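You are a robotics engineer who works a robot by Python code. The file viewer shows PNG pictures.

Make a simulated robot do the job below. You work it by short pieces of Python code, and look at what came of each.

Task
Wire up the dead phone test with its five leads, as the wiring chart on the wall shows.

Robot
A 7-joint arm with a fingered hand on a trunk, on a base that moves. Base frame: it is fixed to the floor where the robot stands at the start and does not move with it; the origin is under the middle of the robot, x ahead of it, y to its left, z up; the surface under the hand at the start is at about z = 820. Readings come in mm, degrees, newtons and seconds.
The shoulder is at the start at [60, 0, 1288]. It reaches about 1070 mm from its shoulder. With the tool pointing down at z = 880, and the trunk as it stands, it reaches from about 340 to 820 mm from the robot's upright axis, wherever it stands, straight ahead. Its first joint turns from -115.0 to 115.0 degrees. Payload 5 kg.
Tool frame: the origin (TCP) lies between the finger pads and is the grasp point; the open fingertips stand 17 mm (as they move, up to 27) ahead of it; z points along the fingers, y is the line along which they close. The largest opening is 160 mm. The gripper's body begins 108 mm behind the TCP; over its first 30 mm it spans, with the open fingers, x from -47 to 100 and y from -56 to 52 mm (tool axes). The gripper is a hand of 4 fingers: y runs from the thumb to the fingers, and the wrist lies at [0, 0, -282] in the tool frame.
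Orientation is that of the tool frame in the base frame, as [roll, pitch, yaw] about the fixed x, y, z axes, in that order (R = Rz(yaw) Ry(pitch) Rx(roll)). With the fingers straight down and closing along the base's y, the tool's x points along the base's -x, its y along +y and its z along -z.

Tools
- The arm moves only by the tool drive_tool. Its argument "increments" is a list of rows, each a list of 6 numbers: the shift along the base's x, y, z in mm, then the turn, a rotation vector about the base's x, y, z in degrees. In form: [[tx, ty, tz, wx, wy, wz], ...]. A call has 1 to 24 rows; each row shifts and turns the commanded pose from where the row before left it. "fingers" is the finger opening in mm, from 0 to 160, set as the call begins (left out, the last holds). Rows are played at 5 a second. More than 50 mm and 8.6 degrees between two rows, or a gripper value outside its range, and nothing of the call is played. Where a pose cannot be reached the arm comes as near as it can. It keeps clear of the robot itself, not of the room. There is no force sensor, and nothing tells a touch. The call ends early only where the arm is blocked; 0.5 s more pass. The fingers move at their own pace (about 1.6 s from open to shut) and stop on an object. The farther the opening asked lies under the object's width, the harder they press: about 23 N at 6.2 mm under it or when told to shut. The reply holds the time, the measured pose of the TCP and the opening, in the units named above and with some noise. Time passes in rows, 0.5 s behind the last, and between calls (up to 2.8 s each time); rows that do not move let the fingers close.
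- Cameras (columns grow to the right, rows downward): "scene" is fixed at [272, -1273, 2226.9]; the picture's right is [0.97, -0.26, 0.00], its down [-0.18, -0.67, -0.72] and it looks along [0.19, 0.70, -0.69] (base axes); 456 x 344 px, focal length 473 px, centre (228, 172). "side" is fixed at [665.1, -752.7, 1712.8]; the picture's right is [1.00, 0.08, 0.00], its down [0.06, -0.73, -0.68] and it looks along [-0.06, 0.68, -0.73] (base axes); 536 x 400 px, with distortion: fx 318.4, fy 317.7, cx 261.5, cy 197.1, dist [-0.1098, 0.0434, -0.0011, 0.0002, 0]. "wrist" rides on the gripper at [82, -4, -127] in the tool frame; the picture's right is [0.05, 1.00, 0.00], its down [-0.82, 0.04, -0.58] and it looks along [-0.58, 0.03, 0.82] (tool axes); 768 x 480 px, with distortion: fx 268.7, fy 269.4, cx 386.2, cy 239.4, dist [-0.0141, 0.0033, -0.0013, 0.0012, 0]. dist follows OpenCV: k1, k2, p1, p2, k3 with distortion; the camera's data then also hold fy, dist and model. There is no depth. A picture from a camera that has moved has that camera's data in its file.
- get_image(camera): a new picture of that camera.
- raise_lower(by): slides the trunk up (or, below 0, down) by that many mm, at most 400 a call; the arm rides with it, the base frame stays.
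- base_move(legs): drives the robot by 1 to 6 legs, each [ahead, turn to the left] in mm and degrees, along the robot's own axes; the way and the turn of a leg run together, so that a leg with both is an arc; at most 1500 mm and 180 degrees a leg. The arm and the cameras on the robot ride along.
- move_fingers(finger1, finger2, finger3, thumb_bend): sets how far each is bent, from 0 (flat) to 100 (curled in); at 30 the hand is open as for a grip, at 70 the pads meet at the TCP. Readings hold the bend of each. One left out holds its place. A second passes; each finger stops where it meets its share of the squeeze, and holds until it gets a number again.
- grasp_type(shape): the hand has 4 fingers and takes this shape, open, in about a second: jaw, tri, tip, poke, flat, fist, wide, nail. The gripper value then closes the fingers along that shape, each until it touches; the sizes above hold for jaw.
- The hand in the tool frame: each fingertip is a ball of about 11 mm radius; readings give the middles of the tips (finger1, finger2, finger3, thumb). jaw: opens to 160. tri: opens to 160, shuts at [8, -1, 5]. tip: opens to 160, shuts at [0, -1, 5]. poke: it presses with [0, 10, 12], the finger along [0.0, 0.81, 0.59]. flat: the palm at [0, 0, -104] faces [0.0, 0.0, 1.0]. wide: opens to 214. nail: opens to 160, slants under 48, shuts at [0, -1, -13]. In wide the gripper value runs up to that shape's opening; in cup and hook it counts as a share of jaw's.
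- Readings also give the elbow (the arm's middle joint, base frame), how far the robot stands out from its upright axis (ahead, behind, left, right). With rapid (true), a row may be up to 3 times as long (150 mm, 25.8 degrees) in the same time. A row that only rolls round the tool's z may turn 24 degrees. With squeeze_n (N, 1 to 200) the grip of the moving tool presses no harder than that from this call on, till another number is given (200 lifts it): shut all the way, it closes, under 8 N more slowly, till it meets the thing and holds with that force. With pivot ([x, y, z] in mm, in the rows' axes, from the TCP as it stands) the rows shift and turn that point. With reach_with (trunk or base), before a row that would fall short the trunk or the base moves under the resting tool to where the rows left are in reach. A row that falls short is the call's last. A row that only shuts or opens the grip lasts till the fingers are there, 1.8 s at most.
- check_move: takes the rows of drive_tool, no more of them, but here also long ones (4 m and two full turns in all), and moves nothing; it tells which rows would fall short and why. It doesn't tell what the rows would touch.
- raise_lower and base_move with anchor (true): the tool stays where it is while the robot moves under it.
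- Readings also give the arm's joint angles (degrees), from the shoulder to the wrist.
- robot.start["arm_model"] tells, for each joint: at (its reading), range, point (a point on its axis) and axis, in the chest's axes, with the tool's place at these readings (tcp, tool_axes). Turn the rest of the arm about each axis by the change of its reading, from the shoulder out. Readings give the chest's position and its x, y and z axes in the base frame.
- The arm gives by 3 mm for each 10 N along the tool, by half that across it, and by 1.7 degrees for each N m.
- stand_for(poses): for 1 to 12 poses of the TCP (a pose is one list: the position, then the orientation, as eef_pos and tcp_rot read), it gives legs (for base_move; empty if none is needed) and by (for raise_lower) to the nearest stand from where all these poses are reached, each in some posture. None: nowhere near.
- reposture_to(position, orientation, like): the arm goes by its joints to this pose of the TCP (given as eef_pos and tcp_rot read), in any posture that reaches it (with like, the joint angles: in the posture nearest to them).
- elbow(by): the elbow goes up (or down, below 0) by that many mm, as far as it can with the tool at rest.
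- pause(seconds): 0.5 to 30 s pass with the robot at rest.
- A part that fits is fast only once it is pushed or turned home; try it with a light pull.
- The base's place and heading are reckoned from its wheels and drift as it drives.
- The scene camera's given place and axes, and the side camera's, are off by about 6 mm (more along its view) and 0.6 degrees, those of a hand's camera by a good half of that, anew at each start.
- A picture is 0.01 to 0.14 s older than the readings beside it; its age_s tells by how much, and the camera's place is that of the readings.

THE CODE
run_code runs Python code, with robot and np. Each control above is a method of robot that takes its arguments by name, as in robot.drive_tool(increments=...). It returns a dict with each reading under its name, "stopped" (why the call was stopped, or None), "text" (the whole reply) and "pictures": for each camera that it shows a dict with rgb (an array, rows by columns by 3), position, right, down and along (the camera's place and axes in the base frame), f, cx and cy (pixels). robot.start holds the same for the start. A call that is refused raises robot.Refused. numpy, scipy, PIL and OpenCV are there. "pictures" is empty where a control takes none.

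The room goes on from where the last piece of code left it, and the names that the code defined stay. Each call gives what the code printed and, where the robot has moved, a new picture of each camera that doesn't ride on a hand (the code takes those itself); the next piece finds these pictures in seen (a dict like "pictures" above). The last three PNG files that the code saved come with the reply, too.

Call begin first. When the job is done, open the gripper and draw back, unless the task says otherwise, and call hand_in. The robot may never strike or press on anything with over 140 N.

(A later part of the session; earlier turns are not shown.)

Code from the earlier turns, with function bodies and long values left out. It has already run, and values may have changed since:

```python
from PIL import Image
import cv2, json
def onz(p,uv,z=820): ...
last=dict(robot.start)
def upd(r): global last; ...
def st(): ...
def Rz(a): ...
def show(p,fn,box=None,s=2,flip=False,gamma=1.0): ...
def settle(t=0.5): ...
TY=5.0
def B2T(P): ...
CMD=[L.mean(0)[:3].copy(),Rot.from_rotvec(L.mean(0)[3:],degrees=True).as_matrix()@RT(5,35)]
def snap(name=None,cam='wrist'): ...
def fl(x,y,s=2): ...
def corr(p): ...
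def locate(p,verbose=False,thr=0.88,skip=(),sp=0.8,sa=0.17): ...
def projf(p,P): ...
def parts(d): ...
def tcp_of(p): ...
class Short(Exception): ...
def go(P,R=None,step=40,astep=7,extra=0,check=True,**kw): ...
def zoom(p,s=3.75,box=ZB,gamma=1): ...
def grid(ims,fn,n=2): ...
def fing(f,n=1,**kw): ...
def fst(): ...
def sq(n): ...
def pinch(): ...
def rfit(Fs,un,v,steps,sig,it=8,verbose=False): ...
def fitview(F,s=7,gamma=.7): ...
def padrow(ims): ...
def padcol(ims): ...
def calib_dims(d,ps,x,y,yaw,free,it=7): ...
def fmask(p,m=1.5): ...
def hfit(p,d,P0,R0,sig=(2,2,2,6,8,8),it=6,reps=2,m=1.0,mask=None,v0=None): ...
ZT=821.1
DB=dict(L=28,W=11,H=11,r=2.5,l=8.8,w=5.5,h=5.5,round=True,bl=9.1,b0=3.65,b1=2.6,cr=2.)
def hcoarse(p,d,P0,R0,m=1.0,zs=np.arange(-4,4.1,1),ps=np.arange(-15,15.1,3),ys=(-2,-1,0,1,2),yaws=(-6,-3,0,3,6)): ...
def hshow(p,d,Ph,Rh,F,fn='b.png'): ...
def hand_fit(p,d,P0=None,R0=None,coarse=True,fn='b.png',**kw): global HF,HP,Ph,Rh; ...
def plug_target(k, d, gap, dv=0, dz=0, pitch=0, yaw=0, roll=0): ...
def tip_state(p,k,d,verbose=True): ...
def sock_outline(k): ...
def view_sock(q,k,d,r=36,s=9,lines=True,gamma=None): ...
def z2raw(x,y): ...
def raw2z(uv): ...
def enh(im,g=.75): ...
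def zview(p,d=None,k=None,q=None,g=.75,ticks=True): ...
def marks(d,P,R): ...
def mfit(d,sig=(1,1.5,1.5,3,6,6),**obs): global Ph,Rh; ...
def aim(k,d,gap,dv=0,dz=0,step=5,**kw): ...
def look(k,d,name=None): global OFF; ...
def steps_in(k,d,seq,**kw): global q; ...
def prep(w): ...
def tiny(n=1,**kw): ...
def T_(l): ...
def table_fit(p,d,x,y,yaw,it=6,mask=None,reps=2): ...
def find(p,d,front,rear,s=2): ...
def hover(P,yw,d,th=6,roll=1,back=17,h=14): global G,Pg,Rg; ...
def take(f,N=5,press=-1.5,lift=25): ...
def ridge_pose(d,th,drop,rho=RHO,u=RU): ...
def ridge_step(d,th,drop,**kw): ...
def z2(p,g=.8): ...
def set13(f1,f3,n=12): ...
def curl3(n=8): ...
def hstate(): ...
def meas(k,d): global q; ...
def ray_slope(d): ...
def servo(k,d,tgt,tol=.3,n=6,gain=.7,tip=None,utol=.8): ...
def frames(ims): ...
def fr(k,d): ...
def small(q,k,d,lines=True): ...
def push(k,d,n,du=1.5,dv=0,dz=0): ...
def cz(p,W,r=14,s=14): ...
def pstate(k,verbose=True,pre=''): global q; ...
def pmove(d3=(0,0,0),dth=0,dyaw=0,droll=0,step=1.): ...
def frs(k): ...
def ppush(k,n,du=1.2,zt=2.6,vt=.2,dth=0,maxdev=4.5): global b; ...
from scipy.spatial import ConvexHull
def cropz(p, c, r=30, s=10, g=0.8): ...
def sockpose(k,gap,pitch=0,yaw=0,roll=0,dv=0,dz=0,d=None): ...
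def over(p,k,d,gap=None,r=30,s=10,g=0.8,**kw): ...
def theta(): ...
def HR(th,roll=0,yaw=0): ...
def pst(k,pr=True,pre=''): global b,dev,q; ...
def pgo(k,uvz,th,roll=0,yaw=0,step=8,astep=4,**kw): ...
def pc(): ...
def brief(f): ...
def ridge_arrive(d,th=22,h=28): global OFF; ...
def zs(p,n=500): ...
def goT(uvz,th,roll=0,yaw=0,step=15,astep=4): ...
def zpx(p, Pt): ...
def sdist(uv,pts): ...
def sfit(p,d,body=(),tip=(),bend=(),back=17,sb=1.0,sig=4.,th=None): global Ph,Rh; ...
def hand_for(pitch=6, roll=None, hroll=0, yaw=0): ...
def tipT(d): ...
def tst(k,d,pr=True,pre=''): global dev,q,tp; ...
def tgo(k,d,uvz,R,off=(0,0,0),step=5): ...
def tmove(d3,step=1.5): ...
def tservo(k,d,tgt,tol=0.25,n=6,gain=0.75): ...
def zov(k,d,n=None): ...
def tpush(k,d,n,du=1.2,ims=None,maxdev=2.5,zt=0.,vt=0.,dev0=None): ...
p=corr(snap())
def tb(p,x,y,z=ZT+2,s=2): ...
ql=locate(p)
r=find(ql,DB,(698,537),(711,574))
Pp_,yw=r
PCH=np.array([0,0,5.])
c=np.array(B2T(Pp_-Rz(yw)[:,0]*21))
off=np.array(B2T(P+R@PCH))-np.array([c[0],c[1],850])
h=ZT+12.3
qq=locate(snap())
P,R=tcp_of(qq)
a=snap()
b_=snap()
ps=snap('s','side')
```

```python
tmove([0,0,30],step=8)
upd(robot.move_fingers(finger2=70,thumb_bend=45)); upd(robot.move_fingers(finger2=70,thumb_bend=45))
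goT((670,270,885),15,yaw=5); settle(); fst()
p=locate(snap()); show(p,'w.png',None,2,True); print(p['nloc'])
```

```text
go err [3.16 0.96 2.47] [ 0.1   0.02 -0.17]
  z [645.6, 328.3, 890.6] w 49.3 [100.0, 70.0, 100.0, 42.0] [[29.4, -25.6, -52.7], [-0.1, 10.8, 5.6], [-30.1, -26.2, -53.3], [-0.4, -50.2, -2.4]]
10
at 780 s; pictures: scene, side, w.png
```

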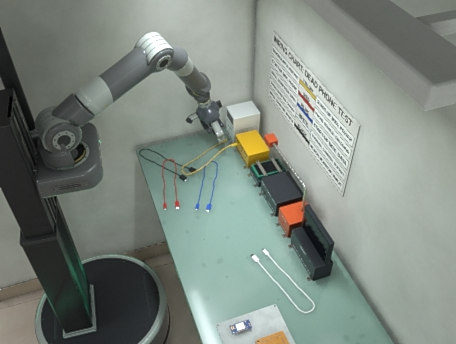

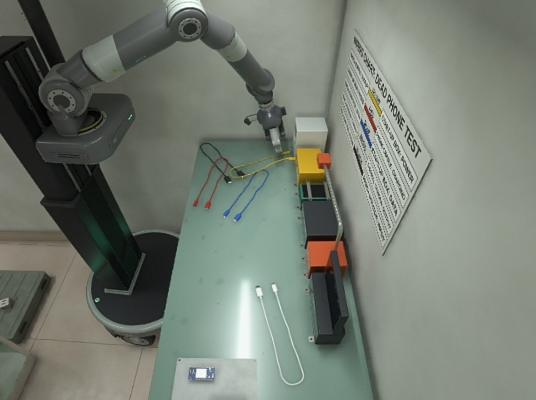

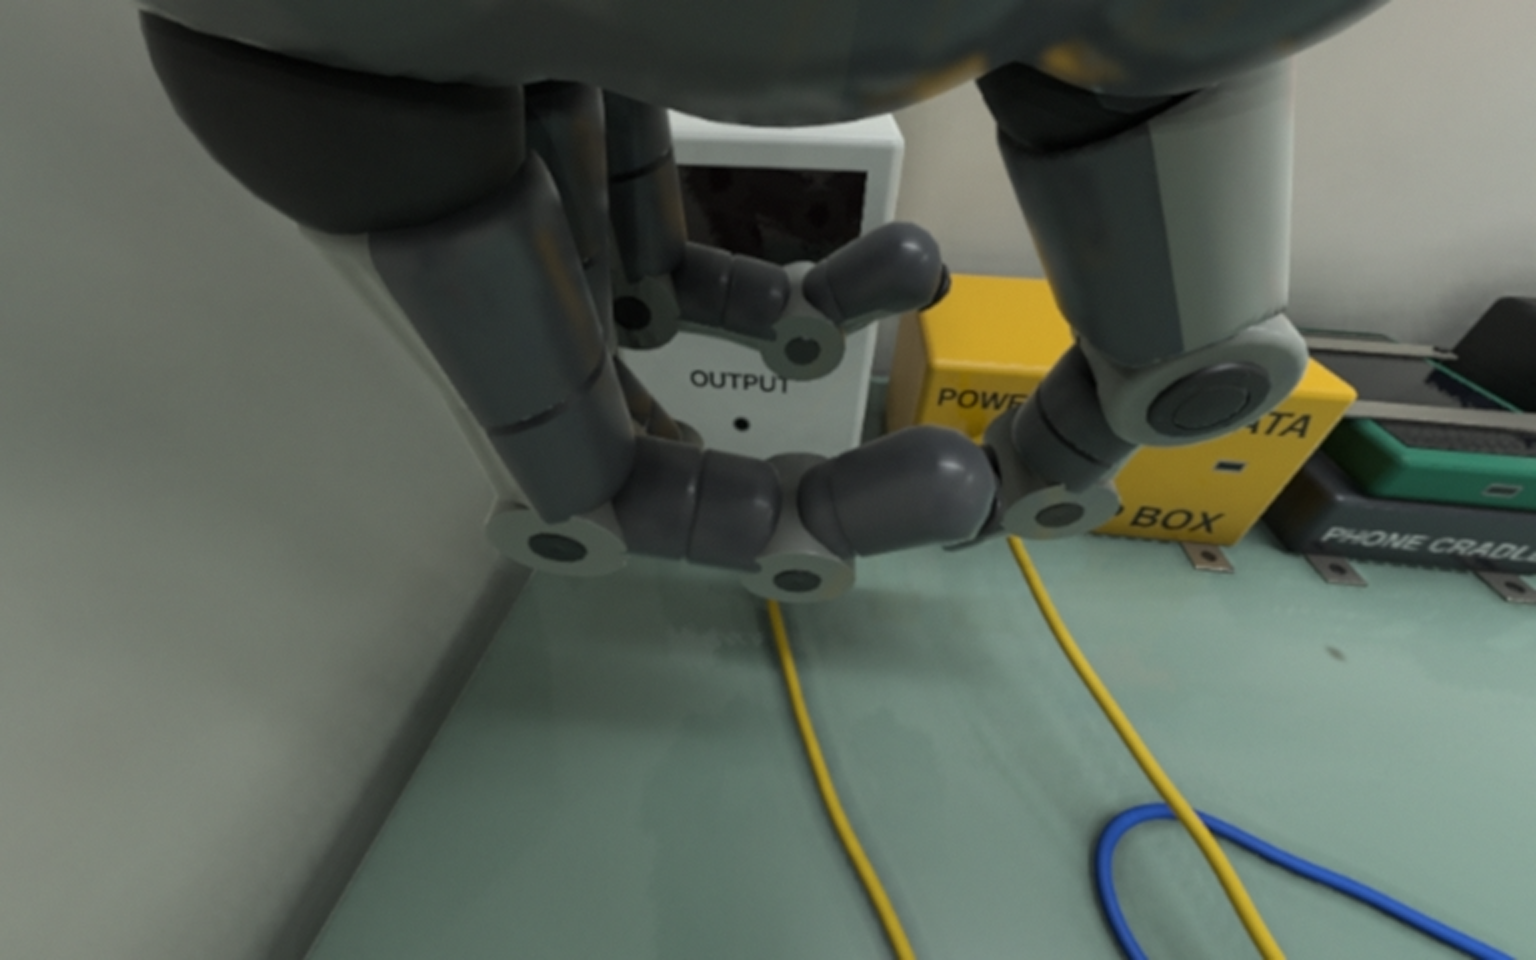

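```python
goT((712,272,885),33,yaw=5); settle()
p=locate(snap()); show(p,'w.png',None,2,True); print(p['nloc'])
```

```text
15
at 782 s; pictures: scene, side, w.png
```

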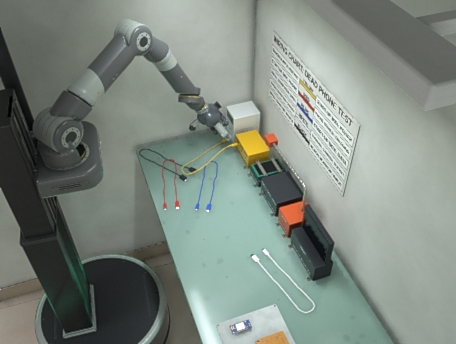

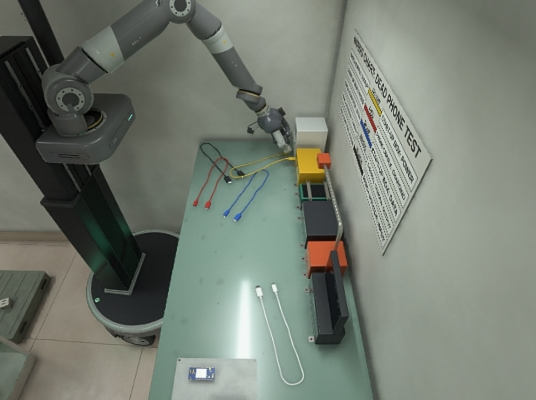

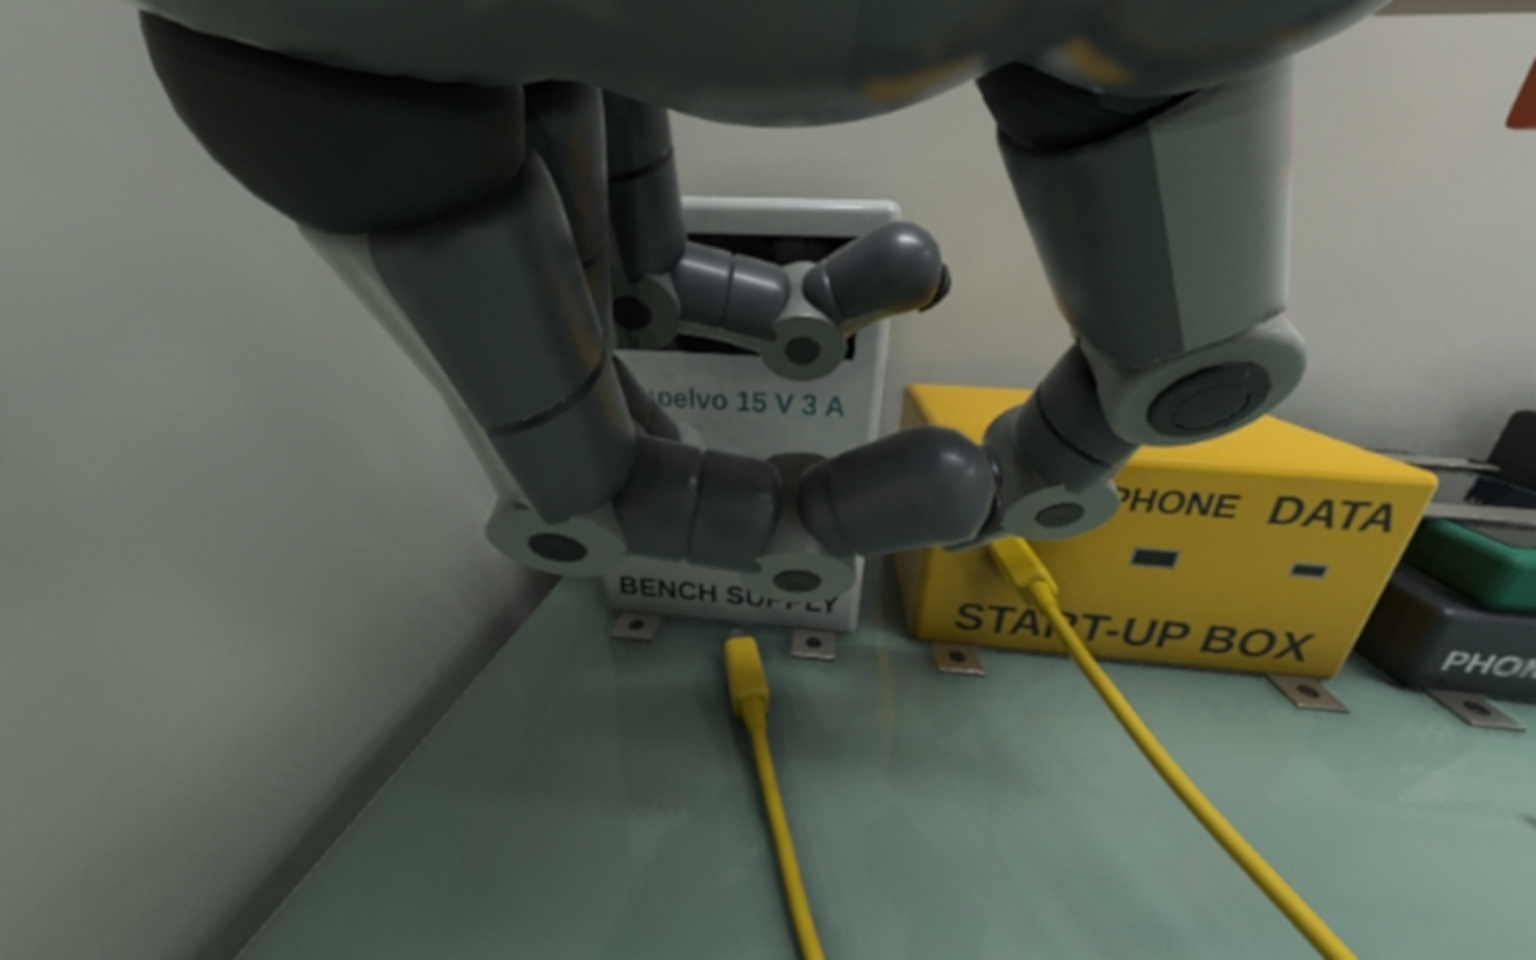

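```python
r=find(p,DB,(740,641),(750,690)); Pp_,yw=r; print(B2T(Pp_),yw-TY)
upd(robot.move_fingers(thumb_bend=57)); fst()
PCH=np.array(last['fingertips'][1])
c=np.array(B2T(Pp_-Rz(yw)[:,0]*17)); print(c)
goT((c[0]-2,c[1],852),22,roll=-8,yaw=5); settle()
def wst(tgt=None):
    qq=locate(snap()); P,R=tcp_of(qq); a=np.array(B2T(P+R@PCH)); c_=np.array(B2T(CMD[0]+CMD[1]@PCH)); print('at',a.round(1),'dev',(a-c_).round(2),qq['nloc']); return a-c_
off=wst()
for z in (843,841,839.5):
    goT(np.array([c[0],c[1],z])-off,22,roll=-8,yaw=5,step=3); settle(); wst()
goT(np.array([c[0]-25,c[1]-9,839.5])-off,22,roll=-8,yaw=5,step=5); settle(); wst()
ps=snap('s','side'); show(ps,'s.png',(220,110,330,200),8)
```

```text
plug [702.06 347.16 826.  ] yaw 22.0 e 4.2
[729.64 284.65 826.  ] 17.03136392071413
  z [685.0, 332.5, 890.8] w 42.6 [100.0, 70.0, 100.0, 57.0] [[29.4, -25.6, -52.7], [-0.1, 10.8, 5.6], [-30.1, -26.2, -53.3], [0.5, -30.5, -3.3]]
[713.39 279.67 826.  ]
at [713.3 279.6 854.6] dev [ 1.88 -0.02  2.64] 10
go err [2.4  1.67 3.73] [ 0.16 -0.19 -0.47]
at [712.8 280.1 845.4] dev [1.26 0.43 5.  ] 9
go err [1.2  2.57 4.83] [ 0.25 -0.17 -0.44]
at [713.  280.5 844.7] dev [1.49 0.85 6.35] 9
go err [0.9  0.87 5.73] [ 0.27 -0.27 -0.44]
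at [713.1 281.5 844.1] dev [1.62 1.79 7.2 ] 9
at [687.7 270.6 839.3] dev [ 1.21 -0.06  2.41] 12
at 792 s; pictures: scene, side, s.png
```

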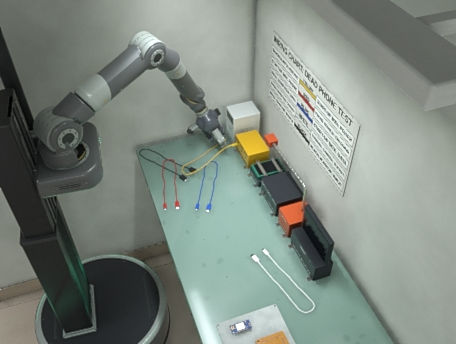

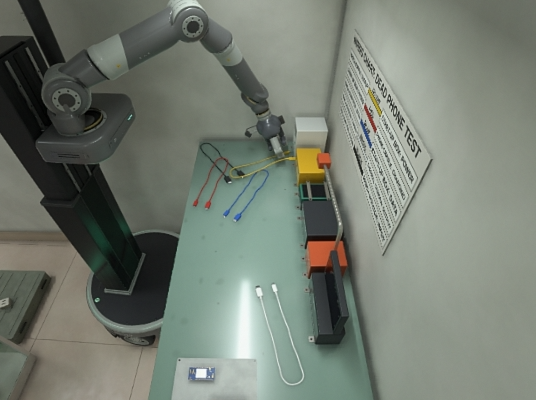

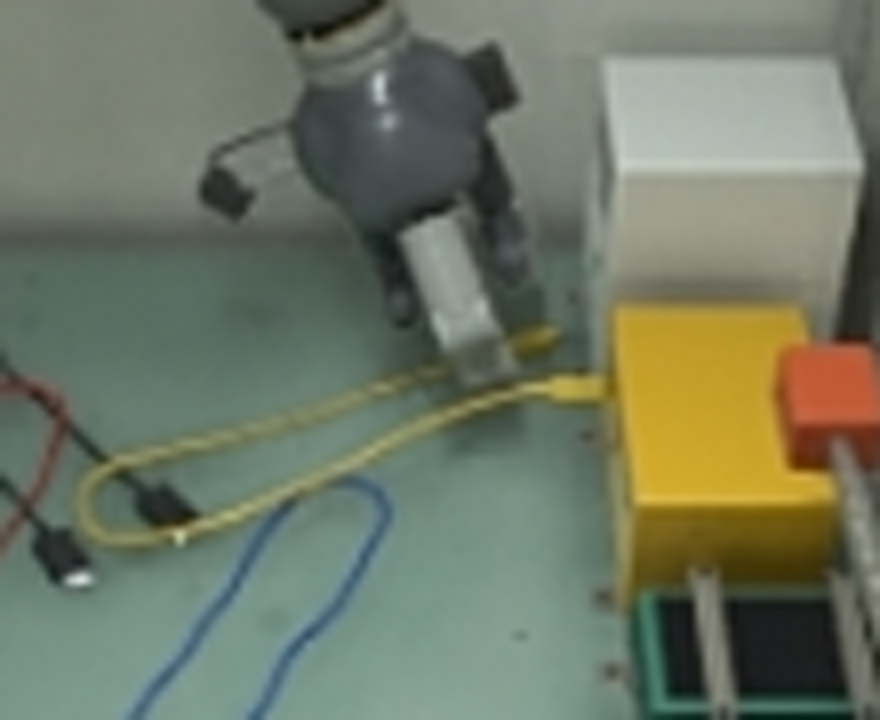

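```python
tmove([0,0,25],step=8)
goT((712,278,885),36,yaw=5); settle()
p=locate(snap()); show(p,'w.png',(284,100,484,240),5,True); print(p['nloc'])
r=find(p,DB,(740,655),(750,700)) if False else None
Pp_,yw=table_fit(p,DB,702,347,22)[:2] if False else (Pp_,yw)
o=cropz(p,projf(p,Pp_[None])[0],40,8)
for a in parts(DB):
    uv=o[1](projf(p,a@Rz(yw).T+Pp_)); cv2.polylines(o[0],[np.round(uv[ConvexHull(uv).vertices]).astype(np.int32)],True,(255,0,0),1)
Image.fromarray(o[0]).save('a.png')
```

```text
16
at 796 s; pictures: scene, side, w.png, a.png
```

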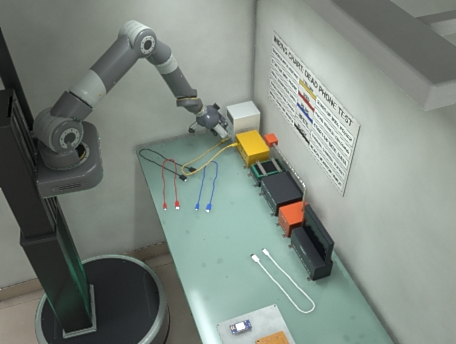

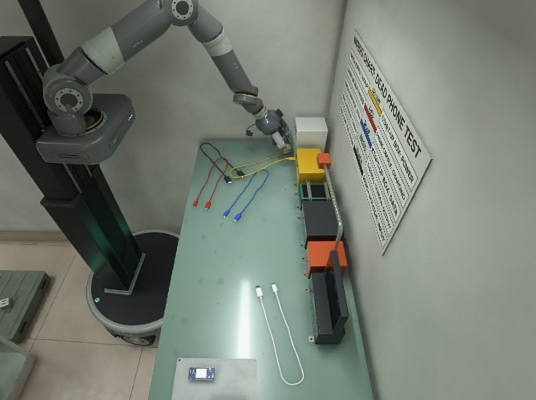

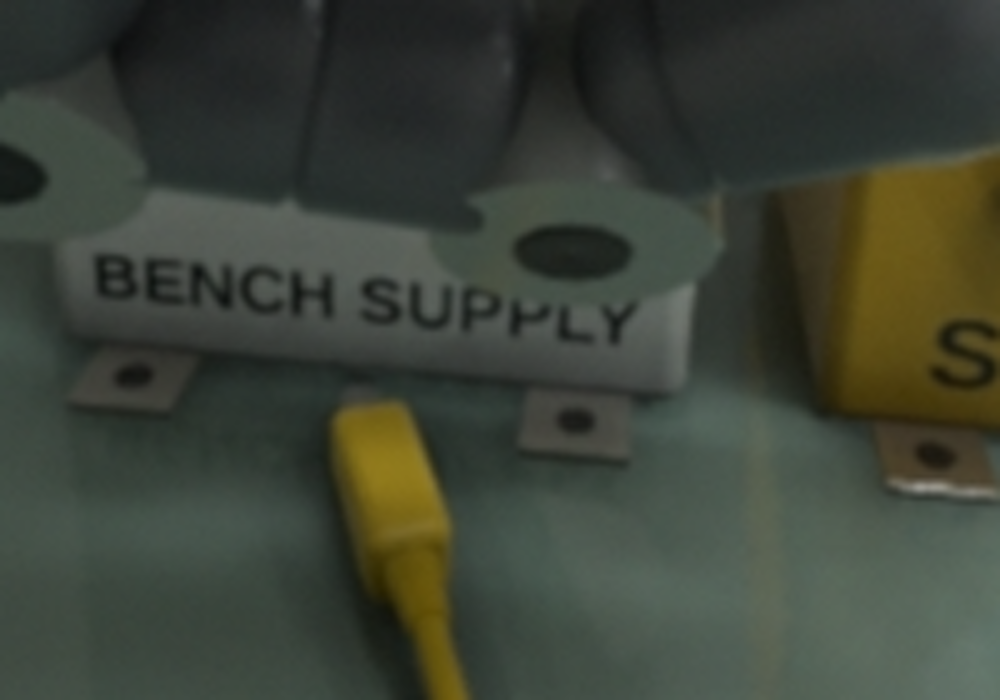

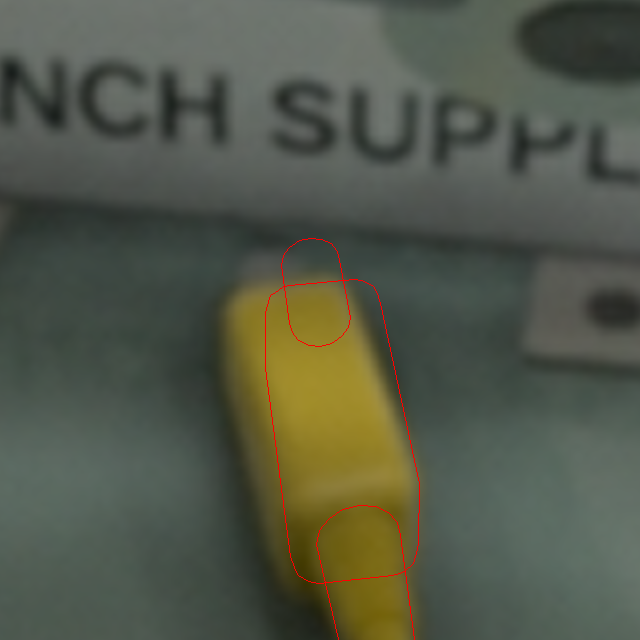

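```python
r=find(p,DB,(2*(284+372/5),2*(100+410/5)),(2*(284+405/5),2*(100+535/5))); Pp_,yw=r; print(B2T(Pp_),yw-TY)
c=np.array(B2T(Pp_-Rz(yw)[:,0]*10)); print(c)
TH=45
goT((c[0],c[1],852),TH,roll=3,yaw=5); settle(); off=wst()
for z in (846,844,842.5,841,839.8):
    goT(np.array([c[0],c[1],z])-off,TH,roll=3,yaw=5,step=3); settle(); dv=wst()
    if dv[2]-off[2]>1.3: break
print('z',z)
goT(np.array([c[0]-25,c[1]-9,z])-off,TH,roll=3,yaw=5,step=4); settle(); wst()
ps=snap('s','side'); show(ps,'s.png',(220,110,330,200),8)
```

```text
plug [1266.41  512.16  826.  ] yaw 20.9 e 2.6
[1306.23  399.84  826.  ] 15.887316450619078
[1296.62  397.1   826.  ]
Traceback (most recent call last):
  File "code128", line 4, in <module>
    goT((c[0],c[1],852),TH,roll=3,yaw=5); settle(); off=wst()
    ~~~^^^^^^^^^^^^^^^^^^^^^^^^^^^^^^^^^
  File "code113", line 4, in goT
    R=HR(th,roll,yaw); go(T2B(*uvz)-R@PCH,R,step=step,astep=astep)
                       ~~^^^^^^^^^^^^^^^^^^^^^^^^^^^^^^^^^^^^^^^^^
  File "code22", line 9, in go
    if not tx.startswith('every row'): raise Short(tx)
                                       ^^^^^^^^^^^^^^^
Short: would fall short: row 10, 11, 12, 13, 14, 15, 16, 17, 18, 19, 20, 21, 22, 23, 24 (row 10: the arm is stretched; short by 18.0 mm and 0.0 degrees; no clear posture reaches the last pose from here; it does with the base 450.0 mm ahead and 0.0 to the left and the trunk moved by -150.0; with reach_with the robot looks for a place from which the rows are in reach)
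fingertips at the last pose, as now bent (base frame): [[1203.0, 463.0, 871.0], [1258.0, 510.0, 853.0], [1245.0, 467.0, 914.0], [1257.0, 469.0, 859.0]]
at 796 s; pictures: scene, side
```

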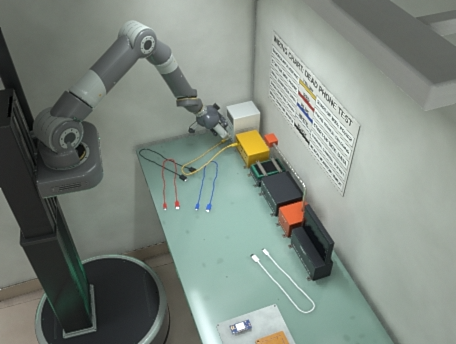

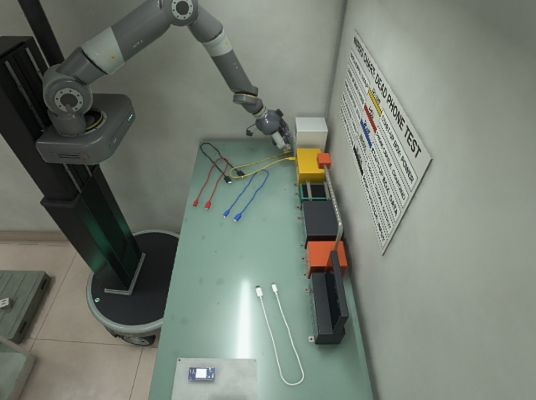

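```python
_go0=go
def go(P,R=None,*a,**kw):
    u,v,z=B2T(np.array(P,float))
    zmin=812 if u<742 else (960 if v>225 else 880)
    if u>795 or v>320 or v<-560 or z<zmin or u<330: raise Short('guard: %s'%np.round([u,v,z]))
    return _go0(P,R,*a,**kw)
r=find(p,DB,(2*(284+372/5),2*(240+410/5)),(2*(284+405/5),2*(240+535/5))); Pp_,yw=r; print(B2T(Pp_),yw-TY)
assert np.linalg.norm(np.array(B2T(Pp_))[:2]-[730,286])<8
c=np.array(B2T(Pp_-Rz(yw)[:,0]*10)); print(c)
TH=45
goT((c[0],c[1],852),TH,roll=3,yaw=5); settle(); off=wst()
for z in (846,844,842.5,841,839.8):
    goT(np.array([c[0],c[1],z])-off,TH,roll=3,yaw=5,step=3); settle(); dv=wst()
    if dv[2]-off[2]>1.3: break
print('z',z)
goT(np.array([c[0]-25,c[1]-9,z])-off,TH,roll=3,yaw=5,step=4); settle(); wst()
ps=snap('s','side'); show(ps,'s.png',(220,110,330,200),8)
```

```text
plug [701.32 350.01 826.  ] yaw 27.1 e 4.4
[729.15 287.55 826.  ] 22.06898313520585
[719.88 283.79 826.  ]
at [721.6 283.2 853.7] dev [ 1.68 -0.58  1.67] 6
at [719.5 284.3 846.7] dev [ 1.34 -0.07  2.34] 6
at [719.3 284.5 845.2] dev [1.08 0.17 2.83] 7
go err [1.27 1.03 3.75] [ 0.06 -0.17 -0.26]
at [719.2 283.9 844.5] dev [ 1.03 -0.46  3.62] 7
z 842.5
at [694.8 275.1 843.4] dev [ 1.55 -0.31  2.56] 6
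at 803 s; pictures: scene, side, s.png
```

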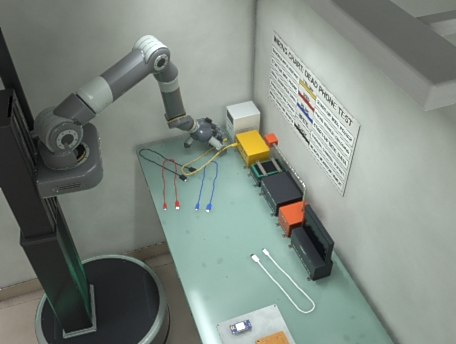

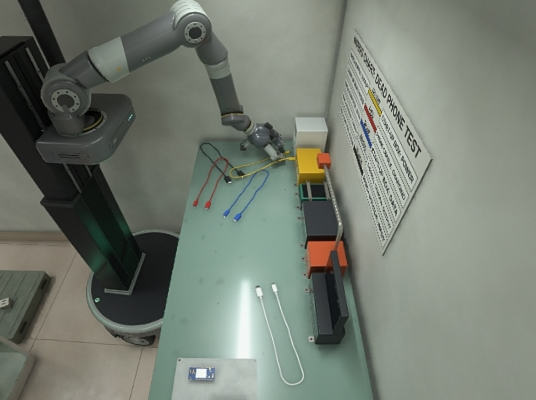

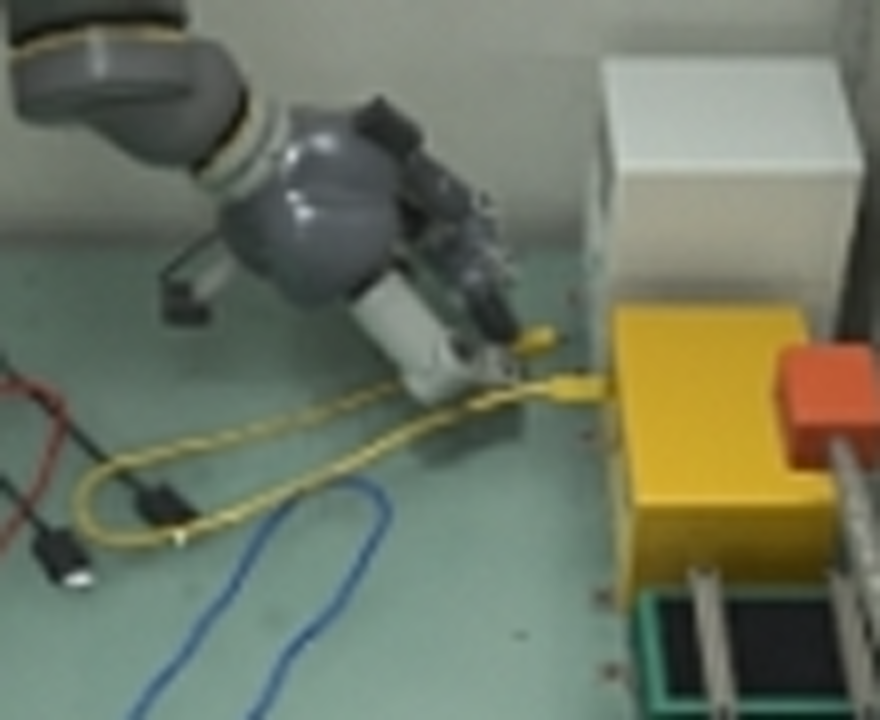

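```python
tmove([-10,0,30],step=8)
goT((650,200,930),20,step=20)
upd(robot.grasp_type(shape='nail')); fing(6,n=3); settle(); fst()
for i in range(4):
    upd(robot.move_fingers(finger1=100,finger3=100)); fst()
    if min(last['bend'][0],last['bend'][2])>=99: break
settle(1); fst()
p=snap(); show(p,'w.png',None,1.5,True)
```

```text
z [630.2, 245.8, 936.2] w 5.4 [1.0, 73.0, 1.0, 60.0] [[30.2, 124.6, -14.5], [-0.4, 12.3, -11.4], [-30.0, 125.5, -15.0], [0.1, -15.9, -13.5]]
  z [630.2, 245.8, 936.2] w 93.8 [32.0, 73.0, 31.0, 60.0] [[30.0, 85.3, 8.0], [-0.4, 12.3, -11.4], [-30.0, 88.0, 7.8], [0.1, -15.9, -13.5]]
  z [630.2, 245.8, 936.2] w 55.4 [53.0, 73.0, 51.0, 57.0] [[30.5, 40.8, 14.0], [-0.4, 12.3, -11.4], [-30.0, 43.5, 15.9], [0.1, -15.9, -13.5]]
  z [630.2, 245.8, 936.2] w 19.8 [76.0, 73.0, 75.0, 57.0] [[30.8, -3.7, -0.8], [-0.4, 12.3, -11.4], [-29.6, -2.8, 3.3], [0.1, -15.9, -13.5]]
  z [630.2, 245.8, 936.2] w 16.9 [87.0, 73.0, 85.0, 57.0] [[29.9, -22.5, -19.5], [-0.4, 12.3, -11.4], [-29.8, -21.1, -14.7], [0.1, -15.9, -13.5]]
  z [630.2, 245.8, 936.2] w 21.6 [92.0, 73.0, 90.0, 62.0] [[30.2, -27.0, -32.7], [-0.4, 12.3, -11.4], [-29.3, -24.6, -27.7], [0.3, -15.7, -15.0]]
at 818 s; pictures: scene, side, w.png
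```

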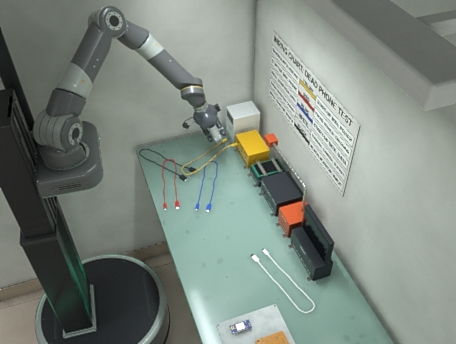

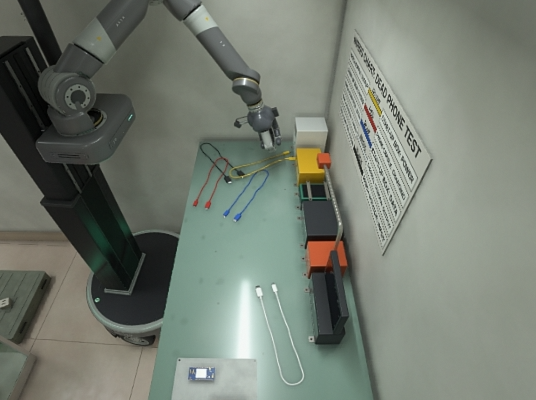

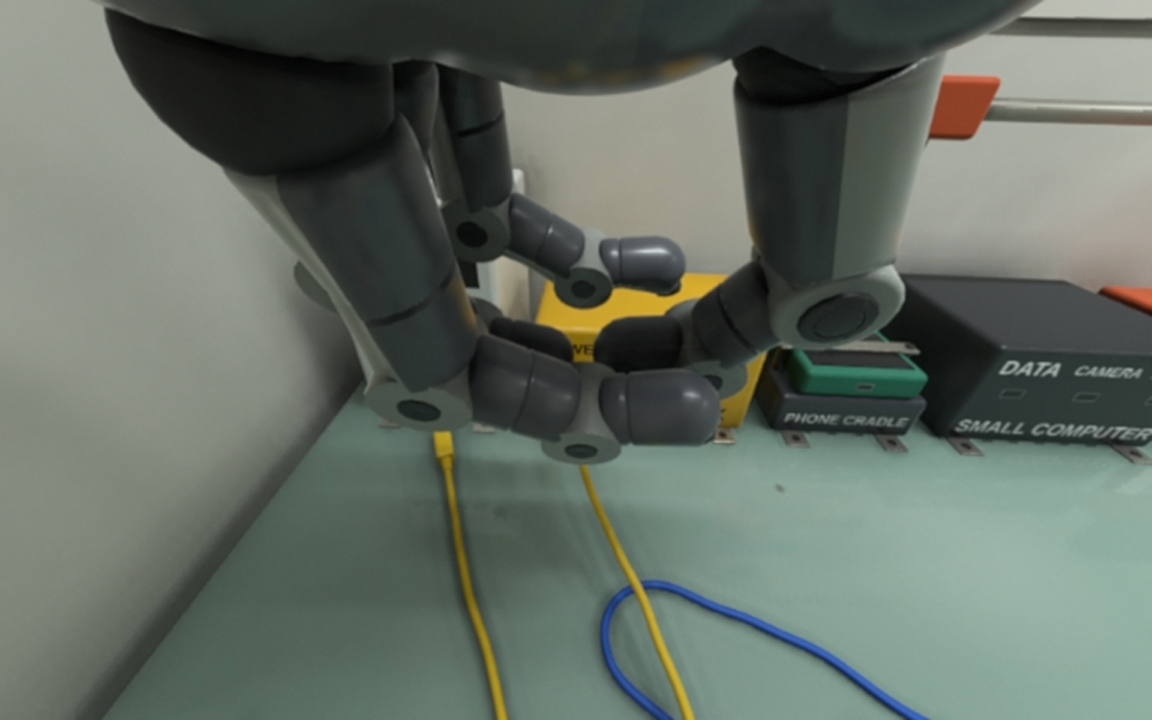

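```python
for i in range(4):
    upd(robot.move_fingers(finger1=100,finger3=100))
    if min(last['bend'][0],last['bend'][2])>=99: break
settle(); fst()
PCH=pinch()+[0,1,0]
goT((680,270,905),33,yaw=5); goT((705,278,895),33,yaw=5); settle()
p=locate(snap()); print(p['nloc'])
def refit(p,d,P,yw,r=40,s=8):
    res=table_fit(p,d,P[0],P[1],yw); print(res if len(str(res))<300 else type(res))
    return res
res=refit(p,DB,Pp_,yw)
def drawm(p,d,P,R,r=40,s=8):
    o=cropz(p,projf(p,(P-R[:,0]*10)[None])[0],r,s)
    for a in parts(d)[:2]:
        uv=o[1](projf(p,a@R.T+P)); cv2.polylines(o[0],[np.round(uv[ConvexHull(uv).vertices]*16).astype(np.int32)],True,(255,0,0),1,cv2.LINE_AA,4)
    return o[0]
Image.fromarray(drawm(p,DB,Pp_,Rz(yw))).save('a.png')
```

```text
z [630.2, 245.8, 936.2] w 35.2 [100.0, 73.0, 100.0, 62.0] [[29.5, -24.3, -51.2], [-0.4, 12.3, -11.4], [-30.0, -26.1, -53.2], [-0.5, -15.9, -13.8]]
14
(array([700.15, 347.98, 826.  ]), np.float64(27.509368176606337), np.float64(3.1467499194407367))
at 824 s; pictures: scene, side, a.png
```

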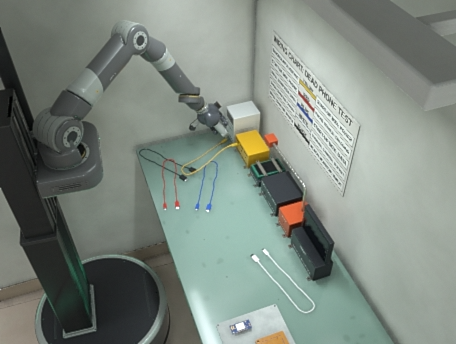

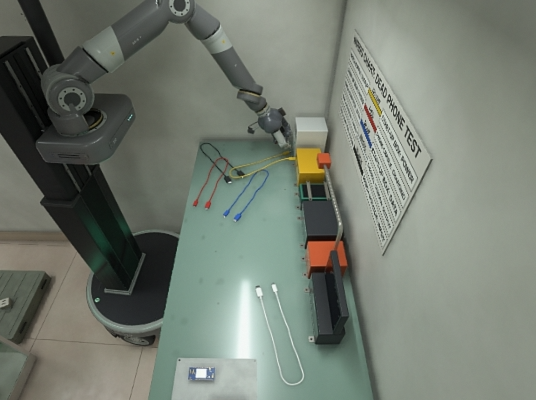

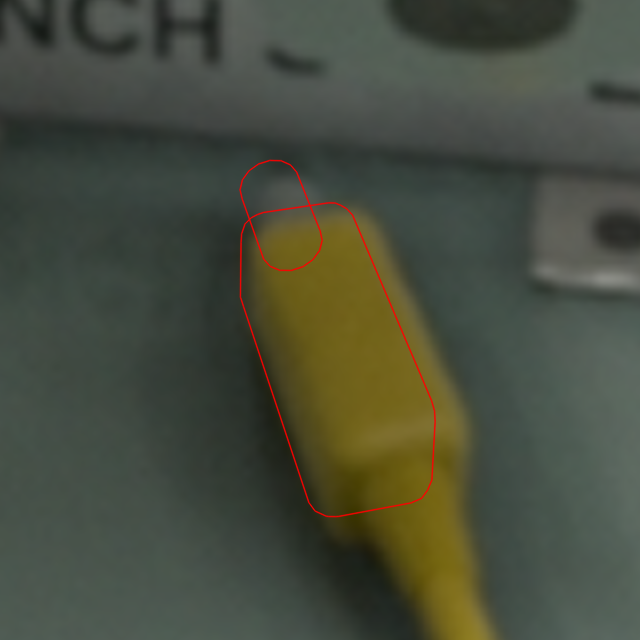

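```python
Pp_,yw=res[0],res[1]
c=np.array(B2T(Pp_-Rz(yw)[:,0]*17)); print(c)
TH=25; kw=dict(roll=-2,yaw=7)
goT((c[0]-1.5,c[1],850),TH,**kw); settle(); off=wst()
for z in (840,837,835,833.5,832.3):
    goT(np.array([c[0],c[1],z])-off,TH,step=3,**kw); settle(); dv=wst(); fst()
    if dv[2]-off[2]>2.8: break
goT(np.array([c[0]-25,c[1]-8,z+0.8])-off,TH,step=4,**kw); settle(); wst(); fst()
ps=snap('s','side'); show(ps,'s.png',(220,110,330,200),8)
```

```text
[712.11 279.12 826.  ]
at [711.8 278.6 852.2] dev [ 1.24 -0.5   2.15] 10
go err [1.77 0.45 4.25] [ 0.47 -0.01 -0.22]
at [712.8 279.1 842.2] dev [ 1.89 -0.54  4.31] 7
  z [690.5, 341.4, 830.5] w 35.0 [100.0, 74.0, 100.0, 61.0] [[29.5, -24.3, -51.2], [0.4, 12.0, -13.2], [-30.0, -26.1, -53.2], [-0.5, -15.9, -13.8]]
go err [2.37 0.05 5.75] [ 0.5  -0.11 -0.32]
at [713.  280.1 841.2] dev [2.08 0.5  6.35] 6
  z [691.1, 341.0, 829.0] w 35.0 [100.0, 75.0, 100.0, 62.0] [[29.5, -24.3, -51.2], [-0.4, 11.1, -14.5], [-30.0, -26.1, -53.2], [0.3, -15.6, -13.1]]
at [687.1 271.9 836.3] dev [1.27 0.26 0.7 ] 13
  z [664.8, 330.3, 824.2] w 34.9 [100.0, 73.0, 100.0, 62.0] [[29.5, -24.3, -51.2], [-0.2, 13.5, -12.2], [-30.0, -26.1, -53.2], [-0.1, -16.4, -14.2]]
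at 831 s; pictures: scene, side, s.png
```

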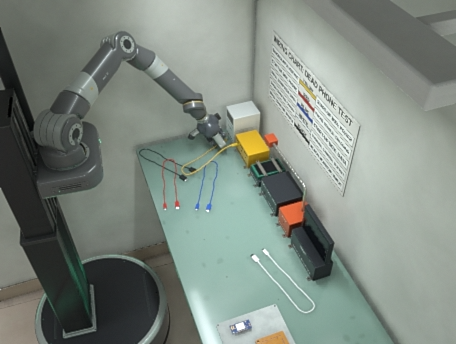

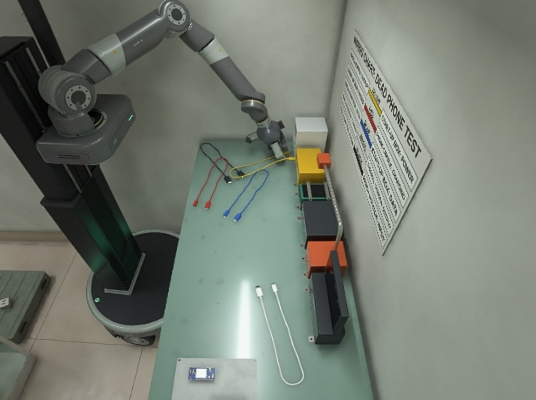

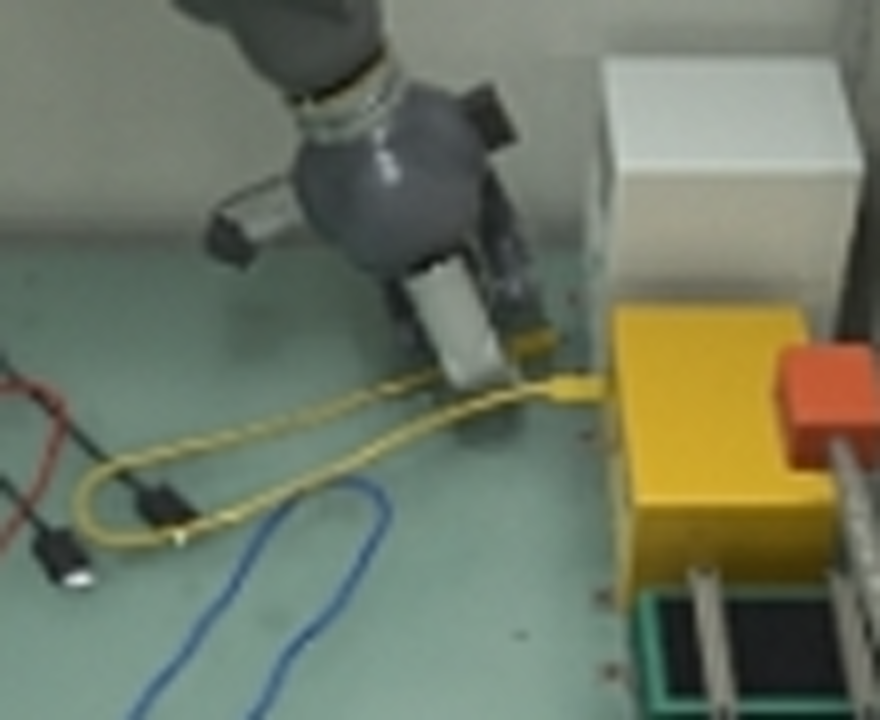

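```python
tmove([0,0,25],step=8)
goT((620,220,930),15,step=20)
upd(robot.grasp_type(shape='poke')); settle(); fst()
PCH=np.array([0,10,6.])
goT((520,160,900),5,step=30); settle(); st()
p=corr(snap()); show(p,'w.png',None,2,True)
```

```text
z [603.6, 272.4, 917.6] w 0.0 [81.0, 81.0, 81.0, 35.0] [[29.0, 14.1, -39.8], [0.5, 14.1, -39.2], [-30.4, 14.3, -39.7], [-0.2, -0.5, 4.4]]
t 838.6 pos [503.9, 194.1, 906.4] rot [179.9, 5.0, -174.9] w 0.0 J [-57.7, 51.2, -38.3, 117.6, -105.6, -34.0, 64.8] elb [250.7, 258.2, 1507.0] chest [-0.1, 0.1, 1285.4]
at 839 s; pictures: scene, side, w.png
```

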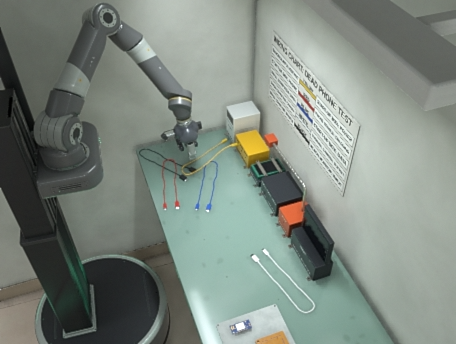

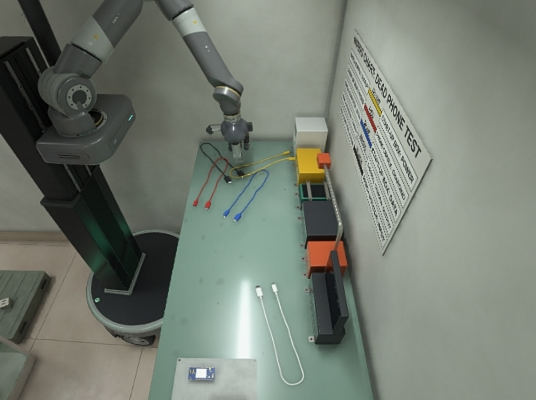

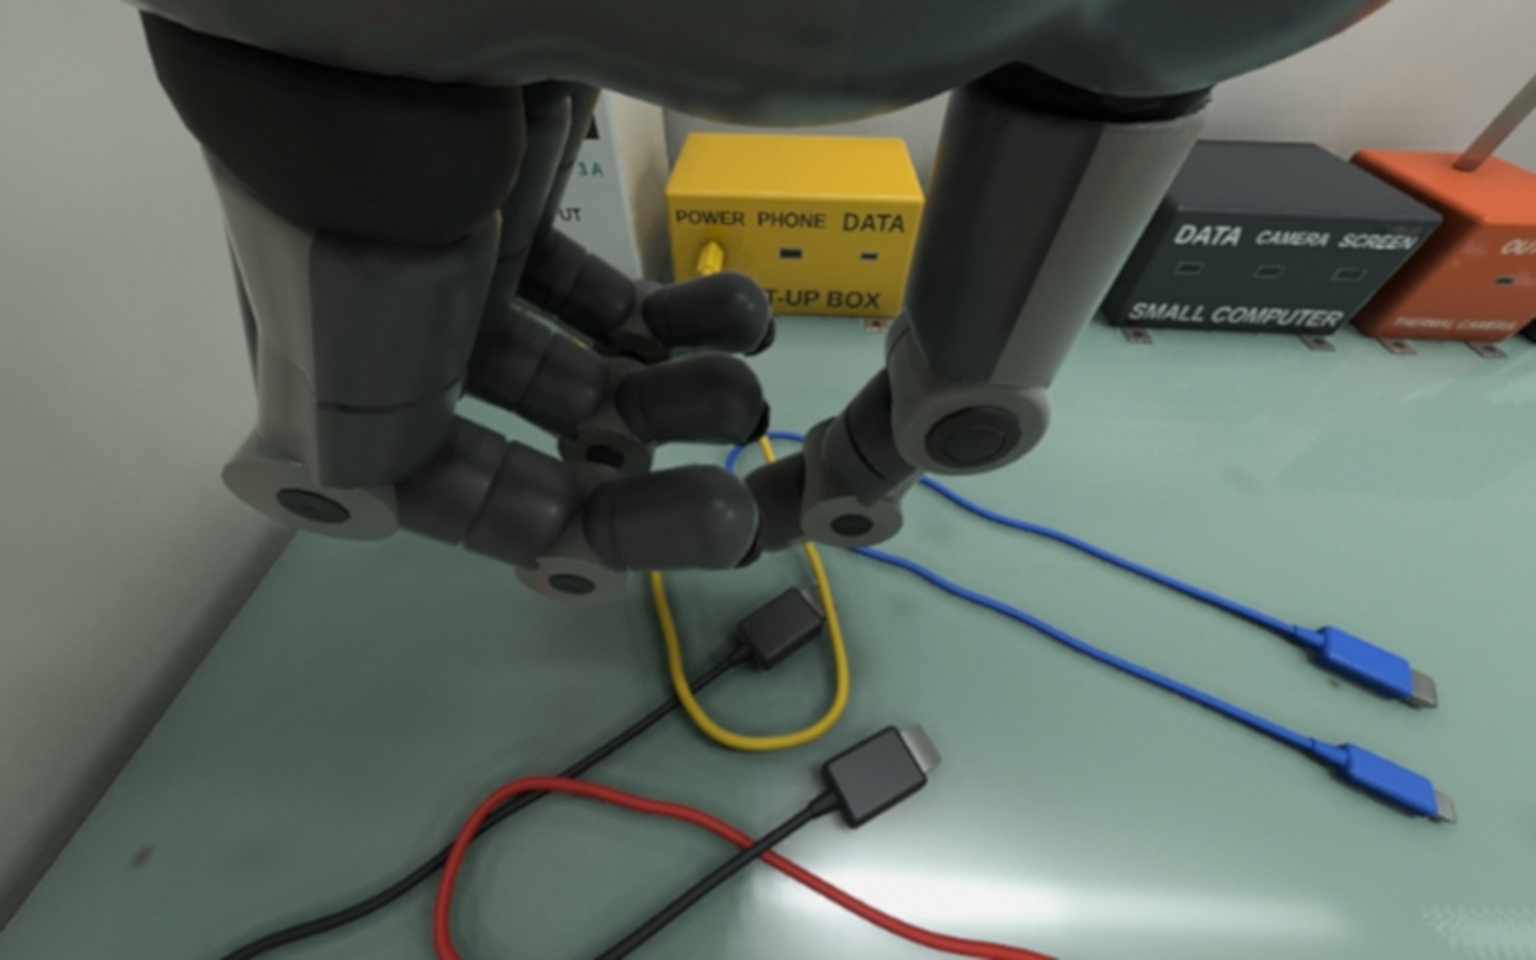

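```python
pA=p
goT((500,110,880),5,step=30); settle()
pB=corr(snap()); show(pB,'w.png',None,2,True)
def ycurve(p,col='y'):
    im=p['rgb'].astype(int); r,g,b_=im[...,0],im[...,1],im[...,2]
    m=(r-b_>55)&(g-b_>45)&(r>g-5)
    return m
from scipy.ndimage import distance_transform_edt
mB=ycurve(pB); DT=distance_transform_edt(~mB)-distance_transform_edt(mB)
from scipy.ndimage import map_coordinates
for xy in [(660,600),(675,670),(695,712),(725,738),(765,745),(810,735),(838,705),(840,660),(822,580)]:
    zs_=np.arange(821,850,0.5); P=np.array([onz(pA,fl(*xy),z) for z in zs_]); uv=projf(pB,P)
    dd=map_coordinates(DT,[uv[:,1],uv[:,0]],order=1); i=dd.argmin(); print(xy,np.array(B2T(P[i])).round(1),dd[i].round(1),zs_[dd<0][[0,-1]] if (dd<0).any() else '')
```

```text
(660, 600) [518.6 189.3 849.5] 34.3 
(675, 670) [503.9 184.8 821. ] 3.4 
(695, 712) [483.7 172.9 837.5] -2.8 [821. 847.]
(725, 738) [479.8 162.9 823. ] -2.8 [821.  849.5]
(765, 745) [475.5 148.6 833.5] -3.0 [822.5 844. ]
(810, 735) [479.5 133.4 833. ] -2.1 [827. 840.]
(838, 705) [489.4 123.7 834.5] -1.8 [830.  838.5]
(840, 660) [504.4 122.7 837.5] -2.0 [830.5 841.5]
(822, 580) [530.  129.7 849.5] 17.5
at 840 s; pictures: scene, side, w.png
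```

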